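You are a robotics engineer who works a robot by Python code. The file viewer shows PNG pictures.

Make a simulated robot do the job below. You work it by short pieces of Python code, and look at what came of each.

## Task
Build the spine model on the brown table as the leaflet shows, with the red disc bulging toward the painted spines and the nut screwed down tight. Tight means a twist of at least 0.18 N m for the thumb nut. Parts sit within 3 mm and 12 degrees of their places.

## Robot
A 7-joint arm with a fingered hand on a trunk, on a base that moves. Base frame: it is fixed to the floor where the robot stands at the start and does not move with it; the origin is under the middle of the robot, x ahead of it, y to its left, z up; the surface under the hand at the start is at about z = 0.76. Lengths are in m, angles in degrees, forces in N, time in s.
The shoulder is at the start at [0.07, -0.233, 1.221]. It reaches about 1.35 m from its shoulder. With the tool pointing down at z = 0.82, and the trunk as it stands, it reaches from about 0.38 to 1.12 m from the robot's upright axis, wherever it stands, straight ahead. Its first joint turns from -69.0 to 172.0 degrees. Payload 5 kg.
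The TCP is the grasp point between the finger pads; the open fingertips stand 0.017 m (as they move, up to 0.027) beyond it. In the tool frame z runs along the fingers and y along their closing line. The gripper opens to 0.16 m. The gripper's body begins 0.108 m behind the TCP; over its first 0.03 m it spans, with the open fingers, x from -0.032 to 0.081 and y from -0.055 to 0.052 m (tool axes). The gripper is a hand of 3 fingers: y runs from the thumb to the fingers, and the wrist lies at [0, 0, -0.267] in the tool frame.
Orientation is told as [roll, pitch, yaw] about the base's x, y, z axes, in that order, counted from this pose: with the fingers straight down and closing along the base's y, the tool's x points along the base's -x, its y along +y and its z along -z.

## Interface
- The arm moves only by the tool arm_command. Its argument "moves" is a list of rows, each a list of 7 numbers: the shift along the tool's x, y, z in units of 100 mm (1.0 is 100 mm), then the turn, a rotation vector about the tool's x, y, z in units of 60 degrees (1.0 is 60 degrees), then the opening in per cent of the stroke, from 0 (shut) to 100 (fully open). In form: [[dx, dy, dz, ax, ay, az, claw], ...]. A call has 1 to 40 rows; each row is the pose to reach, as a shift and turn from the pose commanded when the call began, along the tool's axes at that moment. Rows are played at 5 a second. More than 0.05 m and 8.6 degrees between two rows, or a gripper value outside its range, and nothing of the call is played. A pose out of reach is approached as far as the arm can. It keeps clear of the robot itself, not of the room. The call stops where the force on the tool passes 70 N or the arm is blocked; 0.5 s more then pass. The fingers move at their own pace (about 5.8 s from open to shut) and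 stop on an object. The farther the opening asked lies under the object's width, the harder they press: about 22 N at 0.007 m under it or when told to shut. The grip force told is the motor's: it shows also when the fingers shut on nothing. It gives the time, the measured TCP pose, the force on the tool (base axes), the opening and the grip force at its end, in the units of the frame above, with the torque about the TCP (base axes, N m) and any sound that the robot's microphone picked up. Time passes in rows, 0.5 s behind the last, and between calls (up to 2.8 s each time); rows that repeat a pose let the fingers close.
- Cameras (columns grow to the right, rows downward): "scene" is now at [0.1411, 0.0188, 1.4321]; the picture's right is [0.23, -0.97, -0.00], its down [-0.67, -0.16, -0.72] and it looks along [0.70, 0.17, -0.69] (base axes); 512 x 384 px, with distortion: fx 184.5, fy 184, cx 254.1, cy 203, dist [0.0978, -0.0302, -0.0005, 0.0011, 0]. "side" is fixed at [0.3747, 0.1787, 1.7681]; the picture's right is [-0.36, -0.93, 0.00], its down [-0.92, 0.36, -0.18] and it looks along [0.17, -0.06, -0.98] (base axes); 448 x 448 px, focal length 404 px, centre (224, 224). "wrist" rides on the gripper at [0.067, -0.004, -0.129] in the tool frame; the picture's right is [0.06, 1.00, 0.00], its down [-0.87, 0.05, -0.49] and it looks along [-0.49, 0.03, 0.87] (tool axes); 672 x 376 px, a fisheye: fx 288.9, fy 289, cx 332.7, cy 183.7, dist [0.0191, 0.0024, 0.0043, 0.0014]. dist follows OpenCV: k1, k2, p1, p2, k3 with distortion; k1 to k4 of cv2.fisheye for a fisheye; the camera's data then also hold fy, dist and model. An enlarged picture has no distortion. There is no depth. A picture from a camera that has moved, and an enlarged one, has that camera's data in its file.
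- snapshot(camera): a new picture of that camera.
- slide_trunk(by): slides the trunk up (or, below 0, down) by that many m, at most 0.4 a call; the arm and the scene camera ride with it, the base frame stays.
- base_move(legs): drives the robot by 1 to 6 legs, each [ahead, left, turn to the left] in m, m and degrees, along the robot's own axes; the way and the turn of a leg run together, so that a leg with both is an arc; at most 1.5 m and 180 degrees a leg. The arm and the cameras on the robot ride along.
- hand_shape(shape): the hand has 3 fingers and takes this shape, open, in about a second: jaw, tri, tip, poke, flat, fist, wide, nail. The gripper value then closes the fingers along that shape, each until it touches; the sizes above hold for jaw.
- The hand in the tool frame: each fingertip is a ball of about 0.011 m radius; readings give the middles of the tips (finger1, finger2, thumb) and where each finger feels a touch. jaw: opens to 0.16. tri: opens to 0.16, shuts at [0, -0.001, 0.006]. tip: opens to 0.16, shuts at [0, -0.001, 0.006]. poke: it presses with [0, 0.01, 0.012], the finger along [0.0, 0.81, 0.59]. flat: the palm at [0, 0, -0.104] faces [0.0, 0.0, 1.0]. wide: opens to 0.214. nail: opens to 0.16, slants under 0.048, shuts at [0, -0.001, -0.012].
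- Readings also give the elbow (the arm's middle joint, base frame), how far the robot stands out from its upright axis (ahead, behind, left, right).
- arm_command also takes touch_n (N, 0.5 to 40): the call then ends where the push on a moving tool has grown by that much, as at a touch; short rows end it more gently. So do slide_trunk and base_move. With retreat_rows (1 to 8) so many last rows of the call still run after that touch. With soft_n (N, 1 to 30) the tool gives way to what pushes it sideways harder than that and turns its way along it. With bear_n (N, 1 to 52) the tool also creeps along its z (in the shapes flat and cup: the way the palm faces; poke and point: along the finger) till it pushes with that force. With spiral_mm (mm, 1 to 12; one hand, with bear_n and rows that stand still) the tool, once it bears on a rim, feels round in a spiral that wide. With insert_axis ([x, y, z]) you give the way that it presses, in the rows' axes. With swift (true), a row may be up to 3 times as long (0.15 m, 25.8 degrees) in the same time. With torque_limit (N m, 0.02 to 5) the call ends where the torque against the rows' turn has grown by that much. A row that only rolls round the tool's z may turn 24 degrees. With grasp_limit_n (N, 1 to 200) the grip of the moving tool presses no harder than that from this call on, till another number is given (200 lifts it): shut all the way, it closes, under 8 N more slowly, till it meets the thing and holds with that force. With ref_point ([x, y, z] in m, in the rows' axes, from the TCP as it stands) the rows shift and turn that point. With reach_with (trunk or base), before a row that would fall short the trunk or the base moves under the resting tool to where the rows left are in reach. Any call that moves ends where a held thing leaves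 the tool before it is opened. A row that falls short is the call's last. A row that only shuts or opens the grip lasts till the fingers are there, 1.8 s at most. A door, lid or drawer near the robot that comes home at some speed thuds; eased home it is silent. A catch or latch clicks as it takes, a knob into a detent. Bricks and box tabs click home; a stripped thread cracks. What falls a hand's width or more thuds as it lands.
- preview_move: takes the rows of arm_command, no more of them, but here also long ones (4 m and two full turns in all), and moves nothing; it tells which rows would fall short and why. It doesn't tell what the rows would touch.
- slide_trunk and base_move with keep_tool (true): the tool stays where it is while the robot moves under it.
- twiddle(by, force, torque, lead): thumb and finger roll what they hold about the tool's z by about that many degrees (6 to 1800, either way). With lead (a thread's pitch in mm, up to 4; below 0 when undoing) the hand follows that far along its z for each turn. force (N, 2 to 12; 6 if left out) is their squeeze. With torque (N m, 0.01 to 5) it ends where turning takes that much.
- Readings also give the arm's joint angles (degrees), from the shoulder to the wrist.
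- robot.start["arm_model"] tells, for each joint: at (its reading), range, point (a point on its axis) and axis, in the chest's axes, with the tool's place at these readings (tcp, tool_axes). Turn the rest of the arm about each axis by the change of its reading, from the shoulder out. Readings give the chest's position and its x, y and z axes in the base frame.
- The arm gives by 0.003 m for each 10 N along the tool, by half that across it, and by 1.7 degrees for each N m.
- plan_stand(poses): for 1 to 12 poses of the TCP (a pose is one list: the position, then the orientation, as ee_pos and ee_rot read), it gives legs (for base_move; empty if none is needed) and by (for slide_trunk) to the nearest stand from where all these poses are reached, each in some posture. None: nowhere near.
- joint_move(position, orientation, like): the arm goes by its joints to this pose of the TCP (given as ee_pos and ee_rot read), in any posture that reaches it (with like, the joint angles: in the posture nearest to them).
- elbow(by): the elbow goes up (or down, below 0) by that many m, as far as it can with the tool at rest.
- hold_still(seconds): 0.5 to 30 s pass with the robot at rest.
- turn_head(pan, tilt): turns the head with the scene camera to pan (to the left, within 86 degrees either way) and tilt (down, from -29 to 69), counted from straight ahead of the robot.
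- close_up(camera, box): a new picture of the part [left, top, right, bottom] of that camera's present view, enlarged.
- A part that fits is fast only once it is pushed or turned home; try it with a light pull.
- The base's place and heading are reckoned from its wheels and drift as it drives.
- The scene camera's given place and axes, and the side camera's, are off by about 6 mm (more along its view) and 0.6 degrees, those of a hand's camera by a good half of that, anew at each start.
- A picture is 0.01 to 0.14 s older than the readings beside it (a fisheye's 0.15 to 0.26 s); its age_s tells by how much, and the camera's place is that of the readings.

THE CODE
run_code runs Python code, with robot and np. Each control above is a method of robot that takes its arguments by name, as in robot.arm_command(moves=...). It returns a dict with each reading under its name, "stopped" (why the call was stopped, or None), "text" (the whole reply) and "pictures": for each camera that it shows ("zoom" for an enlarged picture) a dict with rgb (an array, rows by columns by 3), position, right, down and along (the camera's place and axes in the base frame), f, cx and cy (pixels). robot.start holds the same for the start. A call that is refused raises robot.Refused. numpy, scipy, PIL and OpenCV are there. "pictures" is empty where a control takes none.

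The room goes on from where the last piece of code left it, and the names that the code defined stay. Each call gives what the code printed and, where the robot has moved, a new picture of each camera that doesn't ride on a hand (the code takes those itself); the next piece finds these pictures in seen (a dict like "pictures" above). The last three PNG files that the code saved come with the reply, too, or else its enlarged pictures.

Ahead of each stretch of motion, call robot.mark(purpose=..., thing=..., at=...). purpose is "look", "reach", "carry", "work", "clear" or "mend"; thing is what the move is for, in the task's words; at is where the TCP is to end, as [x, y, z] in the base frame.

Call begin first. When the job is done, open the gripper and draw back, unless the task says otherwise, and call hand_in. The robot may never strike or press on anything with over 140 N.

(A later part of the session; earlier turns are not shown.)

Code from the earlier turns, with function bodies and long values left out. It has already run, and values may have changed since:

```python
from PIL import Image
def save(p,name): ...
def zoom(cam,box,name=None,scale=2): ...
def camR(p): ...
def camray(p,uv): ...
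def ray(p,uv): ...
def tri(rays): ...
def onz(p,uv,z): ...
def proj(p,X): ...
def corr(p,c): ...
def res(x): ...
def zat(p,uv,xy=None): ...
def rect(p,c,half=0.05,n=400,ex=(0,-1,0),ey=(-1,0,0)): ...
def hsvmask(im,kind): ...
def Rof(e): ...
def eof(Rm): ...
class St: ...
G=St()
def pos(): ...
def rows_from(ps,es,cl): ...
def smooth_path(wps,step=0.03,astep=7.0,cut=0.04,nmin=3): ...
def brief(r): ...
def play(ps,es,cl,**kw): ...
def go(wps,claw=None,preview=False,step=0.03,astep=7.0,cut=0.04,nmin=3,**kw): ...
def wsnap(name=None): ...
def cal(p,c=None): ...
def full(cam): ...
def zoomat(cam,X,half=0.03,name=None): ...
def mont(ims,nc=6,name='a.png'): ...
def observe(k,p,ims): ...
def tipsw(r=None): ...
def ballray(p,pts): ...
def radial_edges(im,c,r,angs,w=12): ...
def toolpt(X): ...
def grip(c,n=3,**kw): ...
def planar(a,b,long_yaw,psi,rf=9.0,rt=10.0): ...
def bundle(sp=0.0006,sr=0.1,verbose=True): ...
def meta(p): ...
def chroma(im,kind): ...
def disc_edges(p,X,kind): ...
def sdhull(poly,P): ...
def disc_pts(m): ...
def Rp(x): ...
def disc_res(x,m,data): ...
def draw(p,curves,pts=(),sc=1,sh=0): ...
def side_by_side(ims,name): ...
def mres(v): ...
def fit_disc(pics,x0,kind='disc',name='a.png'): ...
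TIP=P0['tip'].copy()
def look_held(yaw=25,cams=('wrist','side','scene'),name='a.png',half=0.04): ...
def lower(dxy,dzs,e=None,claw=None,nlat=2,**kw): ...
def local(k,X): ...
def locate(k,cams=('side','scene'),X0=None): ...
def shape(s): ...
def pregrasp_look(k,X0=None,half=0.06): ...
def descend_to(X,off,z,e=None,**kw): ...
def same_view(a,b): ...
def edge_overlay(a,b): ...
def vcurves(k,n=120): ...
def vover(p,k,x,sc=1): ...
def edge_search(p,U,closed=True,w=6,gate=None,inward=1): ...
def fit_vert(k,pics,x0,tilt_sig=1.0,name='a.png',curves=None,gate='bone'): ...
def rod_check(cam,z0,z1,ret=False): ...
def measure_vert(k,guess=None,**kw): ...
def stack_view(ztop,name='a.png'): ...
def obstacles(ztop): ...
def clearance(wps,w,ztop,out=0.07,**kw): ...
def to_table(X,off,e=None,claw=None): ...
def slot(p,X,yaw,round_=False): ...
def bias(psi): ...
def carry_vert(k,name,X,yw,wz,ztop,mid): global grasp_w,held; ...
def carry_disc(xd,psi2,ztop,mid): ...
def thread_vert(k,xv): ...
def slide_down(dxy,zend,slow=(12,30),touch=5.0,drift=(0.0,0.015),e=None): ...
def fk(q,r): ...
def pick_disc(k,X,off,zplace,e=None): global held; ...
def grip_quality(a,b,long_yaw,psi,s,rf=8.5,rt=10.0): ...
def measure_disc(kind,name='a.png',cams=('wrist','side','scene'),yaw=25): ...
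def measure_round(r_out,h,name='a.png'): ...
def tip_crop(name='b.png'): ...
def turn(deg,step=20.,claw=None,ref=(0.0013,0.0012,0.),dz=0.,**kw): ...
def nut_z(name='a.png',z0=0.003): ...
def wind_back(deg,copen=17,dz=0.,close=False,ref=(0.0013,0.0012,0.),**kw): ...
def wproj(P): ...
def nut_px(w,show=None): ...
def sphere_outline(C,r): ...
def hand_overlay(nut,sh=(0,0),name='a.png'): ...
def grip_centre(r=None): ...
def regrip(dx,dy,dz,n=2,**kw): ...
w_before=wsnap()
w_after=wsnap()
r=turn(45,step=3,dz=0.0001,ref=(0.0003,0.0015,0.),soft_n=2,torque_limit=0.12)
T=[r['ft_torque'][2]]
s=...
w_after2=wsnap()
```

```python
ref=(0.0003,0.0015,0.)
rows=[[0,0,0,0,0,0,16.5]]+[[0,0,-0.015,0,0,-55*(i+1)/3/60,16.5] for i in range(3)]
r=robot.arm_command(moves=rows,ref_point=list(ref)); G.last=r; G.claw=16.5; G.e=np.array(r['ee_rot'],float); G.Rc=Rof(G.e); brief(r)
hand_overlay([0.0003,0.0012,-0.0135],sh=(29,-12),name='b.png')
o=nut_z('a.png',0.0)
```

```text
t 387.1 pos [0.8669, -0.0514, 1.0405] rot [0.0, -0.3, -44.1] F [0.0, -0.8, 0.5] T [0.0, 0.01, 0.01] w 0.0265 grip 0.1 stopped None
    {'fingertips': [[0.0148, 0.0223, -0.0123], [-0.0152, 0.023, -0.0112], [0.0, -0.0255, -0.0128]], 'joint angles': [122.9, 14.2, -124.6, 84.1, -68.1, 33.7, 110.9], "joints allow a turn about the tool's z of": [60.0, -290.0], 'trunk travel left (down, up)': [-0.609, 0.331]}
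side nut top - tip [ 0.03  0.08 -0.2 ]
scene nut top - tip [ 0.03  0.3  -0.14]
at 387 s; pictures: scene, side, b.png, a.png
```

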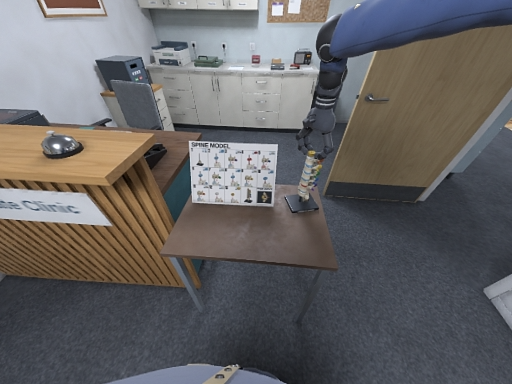

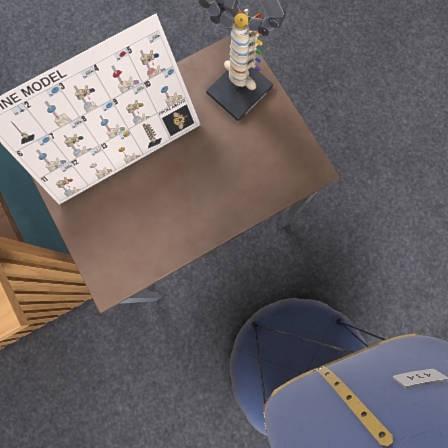

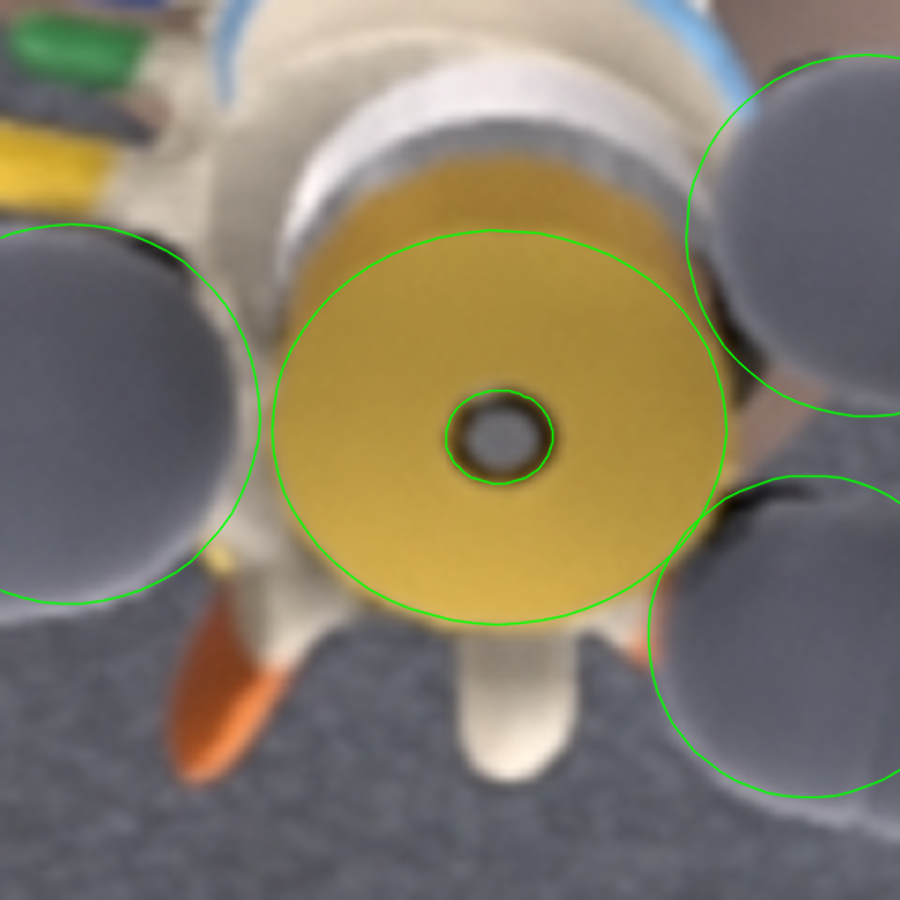

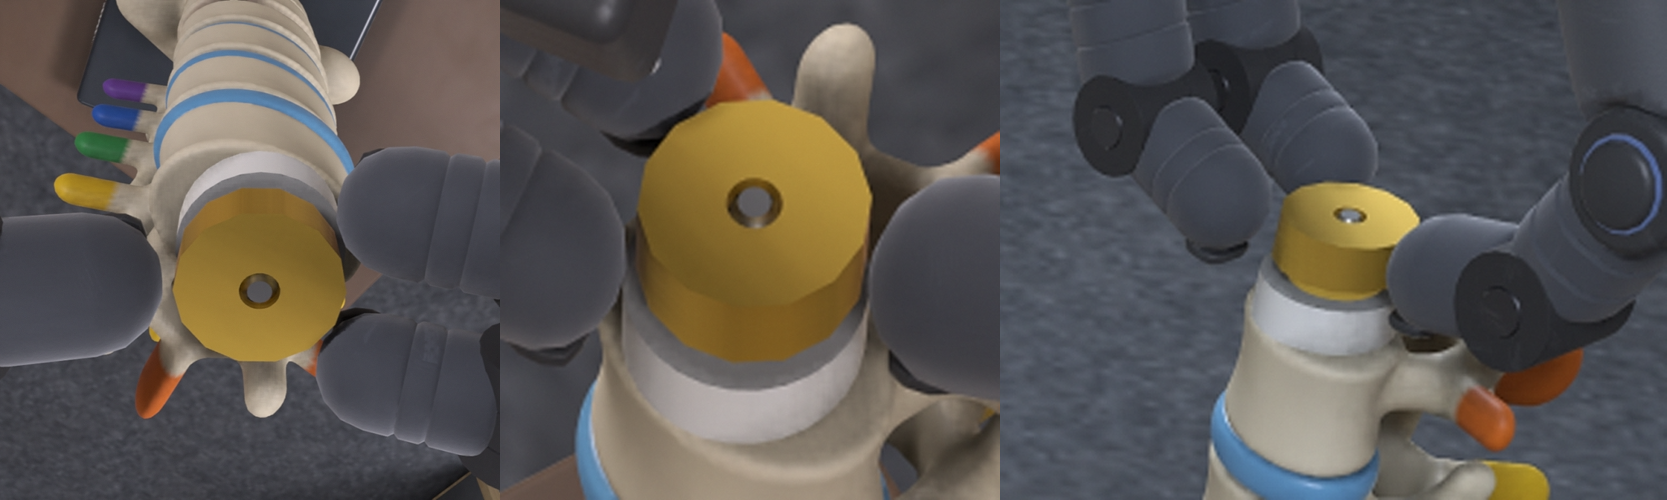

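```python
r=regrip(0,0,0.5,n=2,soft_n=2,grasp_limit_n=20)
w0=wsnap()
r=turn(40,step=3,dz=0.0001,ref=(0.0003,0.0015,0.),soft_n=2,torque_limit=0.3)
print(r['text'])
T=[r['ft_torque'][2]]
s=robot.hold_still(seconds=0.5); G.last=s; T.append(s['ft_torque'][2]); print(T)
w1=wsnap(); side_by_side([nut_px(w0)[0],nut_px(w1)[0]],'b.png')
o=nut_z('a.png',0.0)
```

```text
t 388.6 pos [0.8662, -0.0512, 1.0398] rot [-0.1, 0.0, -44.4] F [0.0, -0.3, 0.1] T [0.05, -0.05, -0.02] w 0.0167 grip 16.3 stopped None
    {'fingertips': [[0.0154, 0.0184, -0.0117], [-0.0157, 0.018, -0.0124], [0.0006, -0.0217, -0.0141]], 'touch': [[0.0095, 0.0121, -0.0127], [-0.0085, 0.0122, -0.0121], [-0.0017, -0.0126, -0.0131]], 'joint angles': [122.8, 14.2, -124.5, 84.1, -68.1, 33.7, 111.1], "joints allow a turn about the tool's z of": [60.0, -290.0], 'trunk travel left (down, up)': [-0.609, 0.331]}
centre [ 0.06  1.86 22.56]
t 393.2 pos [0.8657, -0.0498, 1.0391] rot [0.0, 0.0, -83.5] F [0.3, 2.1, 0.0] T [-0.02, -0.01, 0.27] w 0.0147 grip 20.5 stopped None
    {'fingertips': [[0.0155, 0.0159, -0.0122], [-0.0157, 0.018, -0.0124], [0.0004, -0.02, -0.0142]], 'touch': [[0.0102, 0.0099, -0.0124], [-0.0112, 0.0121, -0.012], [0.0015, -0.0101, -0.015]], 'joint angles': [118.9, 16.1, -117.2, 83.0, -75.1, 29.2, 147.6], "joints allow a turn about the tool's z of": [20.0, -330.0], 'trunk travel left (down, up)': [-0.609, 0.331]}
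time: 393.2
ee_pos: [0.8657, -0.0498, 1.0391]
ee_rot: [0.0, 0.0, -83.5]
wrist_force: [0.3, 2.1, 0.0]
ft_torque: [-0.02, -0.01, 0.27]
width: 0.0147
grip_force: 20.5
shape: nail
fingertips: [[0.0155, 0.0159, -0.0122], [-0.0157, 0.018, -0.0124], [0.0004, -0.02, -0.0142]]
touch: [[0.0102, 0.0099, -0.0124], [-0.0112, 0.0121, -0.012], [0.0015, -0.0101, -0.015]]
joint angles: [118.9, 16.1, -117.2, 83.0, -75.1, 29.2, 147.6]
elbow: [0.5597, -0.3569, 1.47]
joints allow a turn about the tool's z of: [20.0, -330.0]
trunk travel left (down, up): [-0.609, 0.331]
robot x, y, heading: [-0.0002, 0.0009, -0.1]
stands out: [0.95, 0.28, 0.28, 0.457]
chest position: [0.0069, -0.0017, 1.2181]
chest axes: [[1.0, 0.0, -0.0053], [0.0, 1.0, 0.0023], [0.0053, -0.0023, 1.0]]
head pan, tilt: [13.5, 43.4]
[0.27, 0.26]
side none
scene none
at 394 s; pictures: scene, side, b.png, a.png
```

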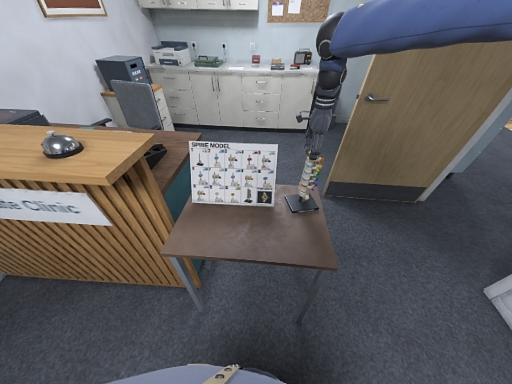

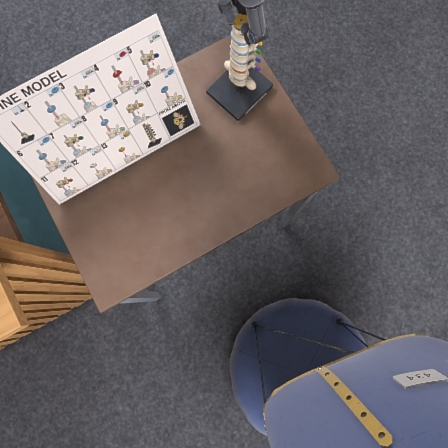

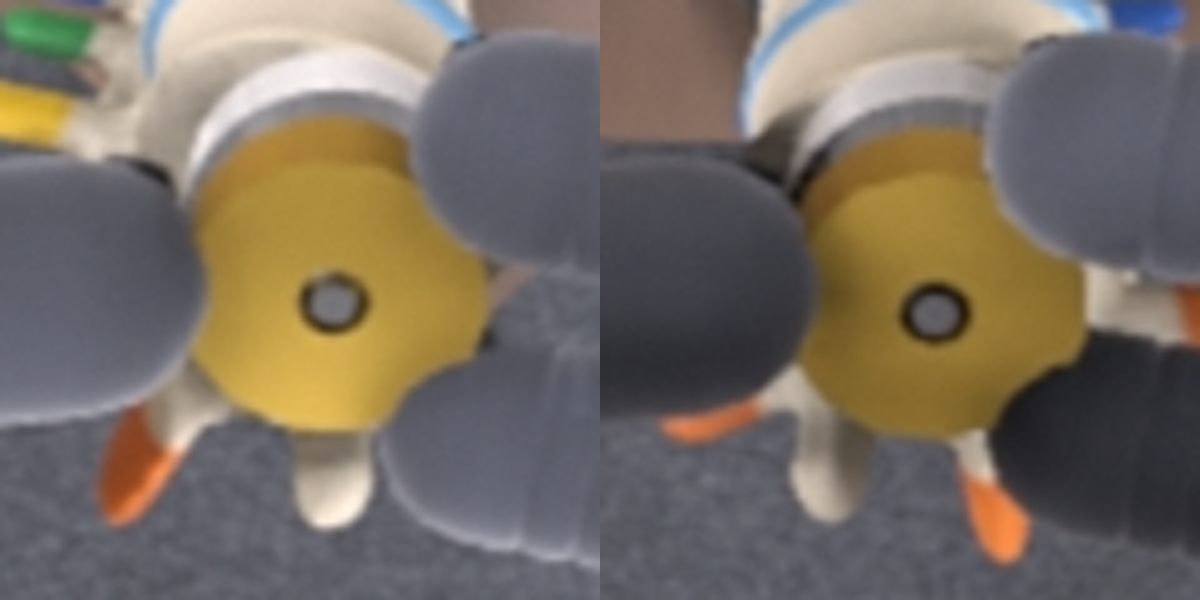

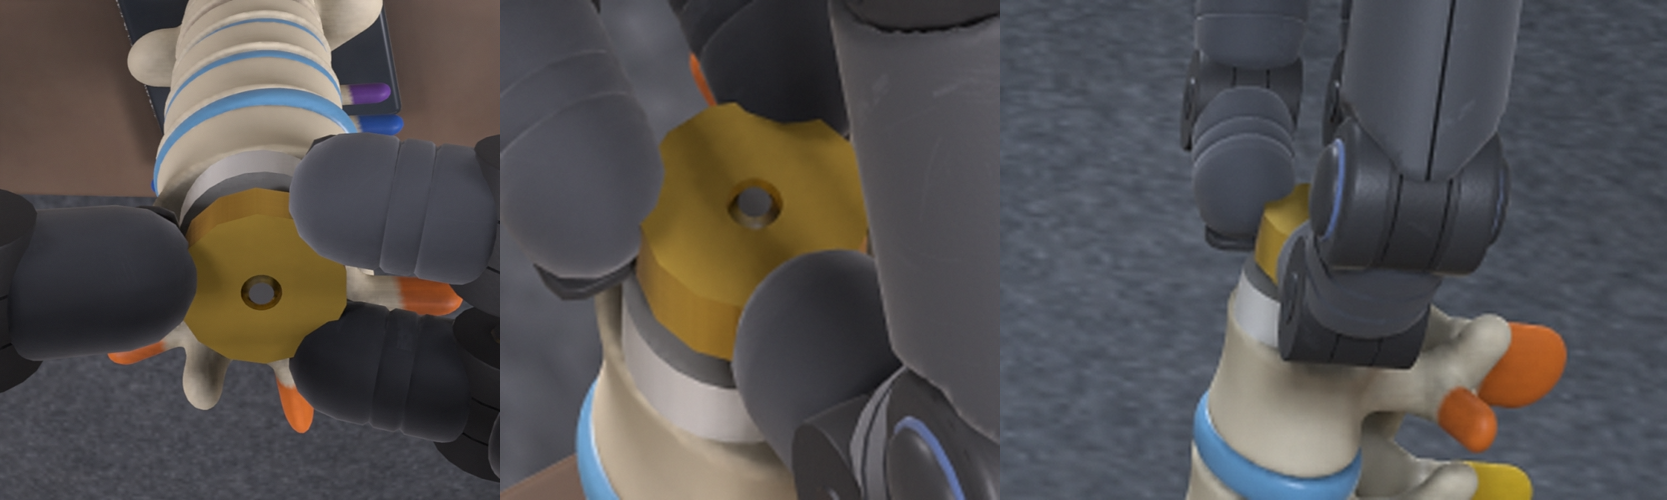

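```python
end=np.array([0.74,-0.17,1.15])
robot.mark(purpose='clear',thing='thumb nut',at=[float(v) for v in end])
r=grip(17,1,grasp_limit_n=200)
print('touch' in r, r['width'])
if r['width']>0.022 and r['grip_force']<2:
    wps=[(pos()+[0,0,0.075],G.e),(end,G.e)]
    ps,es=smooth_path(wps,0.03,7.0,0.04,3); print(np.round(ps,3))
    cl=[17]+[min(60,17+10*i) for i in range(1,len(ps))]
    r=play(ps,es,cl)
a=zoomat('scene',np.r_[TIP[:2],0.91],0.17); b=zoomat('side',np.r_[TIP[:2],0.93],0.14)
side_by_side([draw(cal(a),[],(),700/a['rgb'].shape[0]),draw(cal(b),[],(),700/b['rgb'].shape[0])],'a.png')
```

```text
t 394.9 pos [0.8657, -0.0501, 1.0391] rot [0.0, 0.0, -84.0] F [0.0, -0.6, -0.1] T [0.01, -0.01, -0.04] w 0.0258 grip 0.1 stopped None
    {'mean force': [0.51, 0.77, 0.68], 'fingertips': [[0.015, 0.0238, -0.0117], [-0.0149, 0.0238, -0.0109], [-0.0001, -0.0257, -0.0128]], 'joint angles': [118.8, 16.1, -117.2, 82.9, -75.2, 29.3, 148.0], "joints allow a turn about the tool's z of": [20.0, -330.0], 'trunk travel left (down, up)': [-0.609, 0.331]}
False 0.0258
[[ 0.866 -0.05   1.048]
 [ 0.866 -0.05   1.066]
 [ 0.864 -0.052  1.092]
 [ 0.853 -0.062  1.114]
 [ 0.835 -0.079  1.123]
 [ 0.816 -0.098  1.128]
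 [ 0.797 -0.116  1.134]
 [ 0.778 -0.134  1.139]
 [ 0.759 -0.152  1.145]
 [ 0.746 -0.164  1.148]
 [ 0.74  -0.17   1.15 ]]
t 397.5 pos [0.7386, -0.1679, 1.1512] rot [0.1, 0.0, -83.9] F [-0.2, 0.2, 0.5] T [-0.02, -0.01, -0.03] w 0.0955 grip 0.2 stopped None
    {'fingertips': [[0.015, 0.058, 0.0073], [-0.0155, 0.0577, 0.0068], [-0.0001, -0.0598, 0.0054]], 'joint angles': [135.9, 29.6, -122.2, 103.6, -74.6, 35.8, 151.6], "joints allow a turn about the tool's z of": [20.0, -330.0], 'trunk travel left (down, up)': [-0.609, 0.331]}
at 398 s; pictures: scene, side, a.png
```

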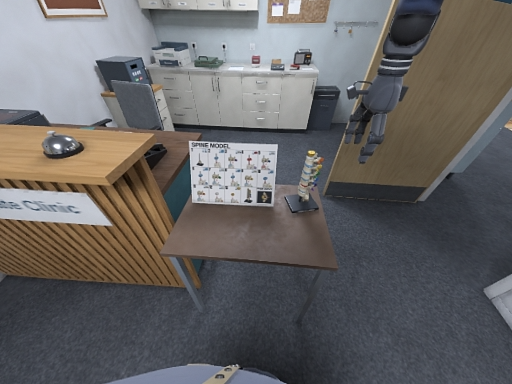

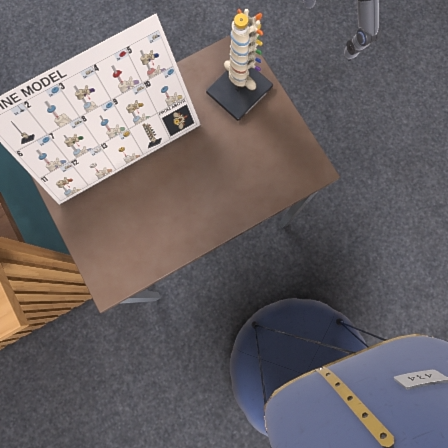

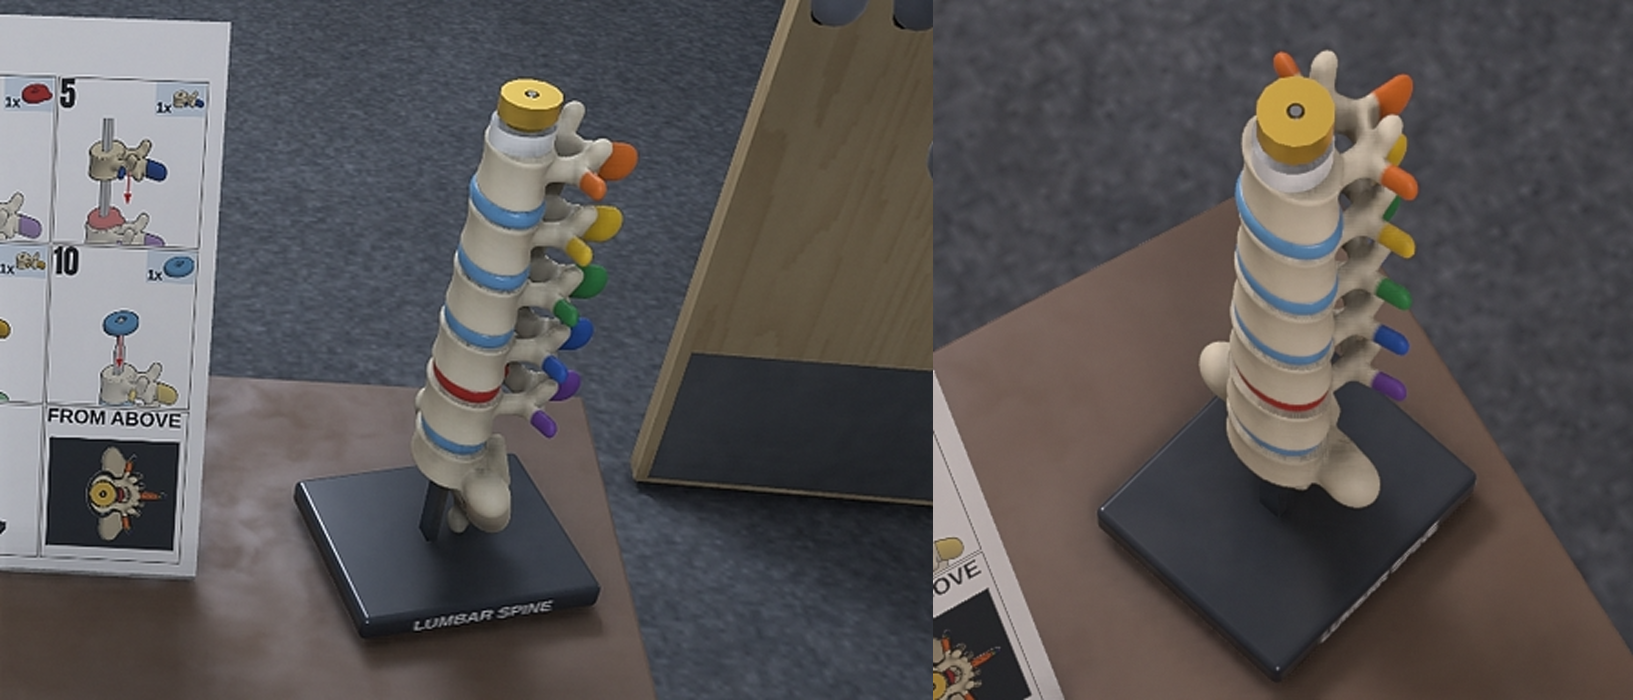

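```python
pa,pb=cal(a),cal(b); sa=700/a['rgb'].shape[0]; sb=700/b['rgb'].shape[0]
pts={'L1':((594,185),(1402-933,183)),'L2':((580,252),(1399-933,242)),'L3':((567,313),(1396-933,295)),'L4':((556,370),(1393-933,341)),'L5':((545,425),(1390-933,386))}
for k,(u,v) in pts.items():
    Y,er=tri([ray(pa,np.array(u)/sa),ray(pb,np.array(v)/sb)]); d=Y-TIP
    print(k,np.round(Y,4),'heading',round(np.degrees(np.arctan2(d[1],d[0])),1),'r',round(np.hypot(*d[:2])*1000,1),er)
Y,er=tri([ray(pa,np.array((621,160))/sa),ray(pb,np.array((1396-933,95))/sb)]); d=Y-TIP; print('L1 spine heading',np.degrees(np.arctan2(d[1],d[0])),er)
z=robot.close_up(camera='scene',box=[186,136,286,211])['pictures']['zoom']; Image.fromarray(z['rgb']).resize((1280,960),Image.LANCZOS).save('a.png')
z1=zoomat('scene',np.r_[TIP[:2]+[0.005,-0.012],0.875],0.05); z2=zoomat('scene',TIP-[0,0,0.015],0.035)
side_by_side([draw(cal(z1),[],(),560/z1['rgb'].shape[0]),draw(cal(z2),[],(),560/z2['rgb'].shape[0])],'b.png')
```

```text
L1 [ 0.8458 -0.0828  1.0239] heading -120.8 r 40.1 [0.21, 0.21]
L2 [ 0.8457 -0.0848  0.9882] heading -119.4 r 41.9 [0.23, 0.23]
L3 [ 0.8456 -0.0866  0.9536] heading -118.4 r 43.6 [0.22, 0.22]
L4 [ 0.8473 -0.0892  0.9182] heading -114.9 r 45.1 [0.17, 0.17]
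L5 [ 0.8482 -0.0915  0.8823] heading -112.7 r 46.8 [0.05, 0.05]
L1 spine heading -69.0863566606468 [0.04, 0.04]
at 398 s; pictures: a.png, b.png
```

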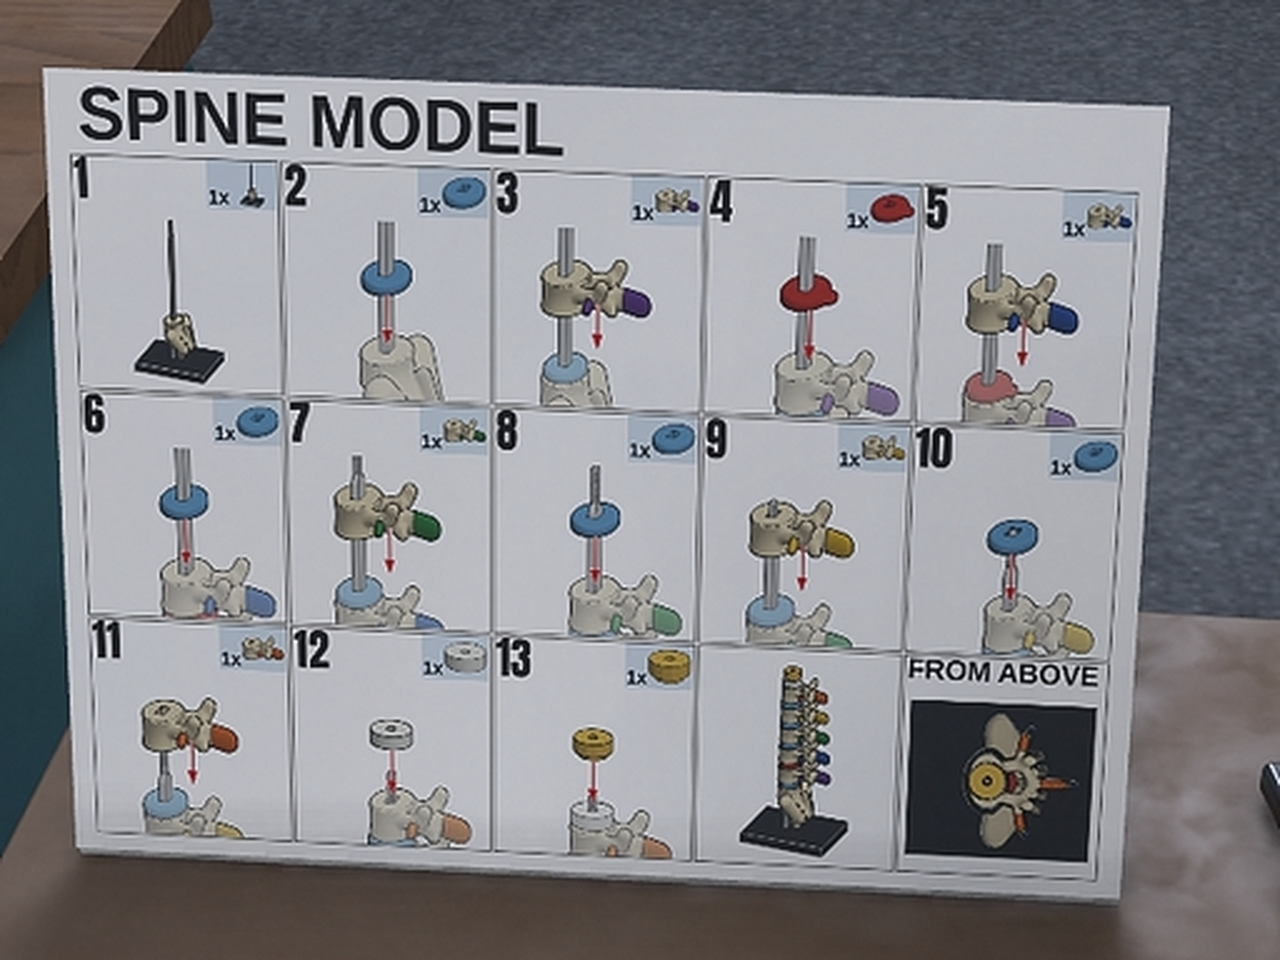

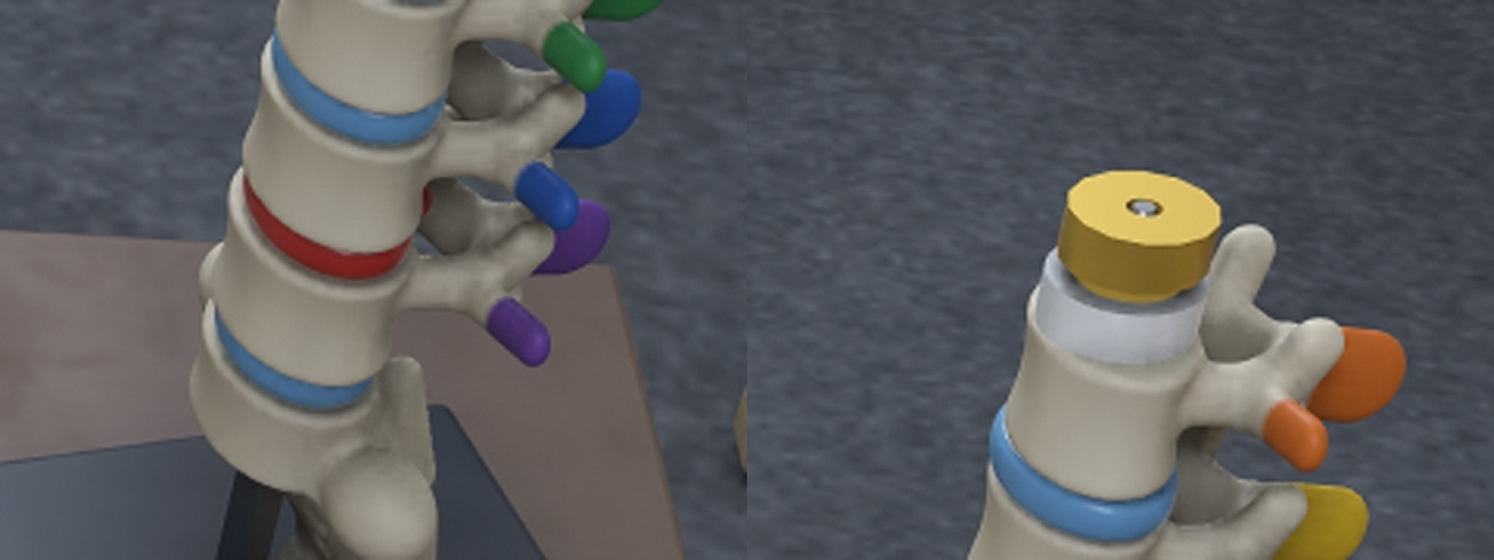

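Request:
hand_in()

```text
Handed in.
```

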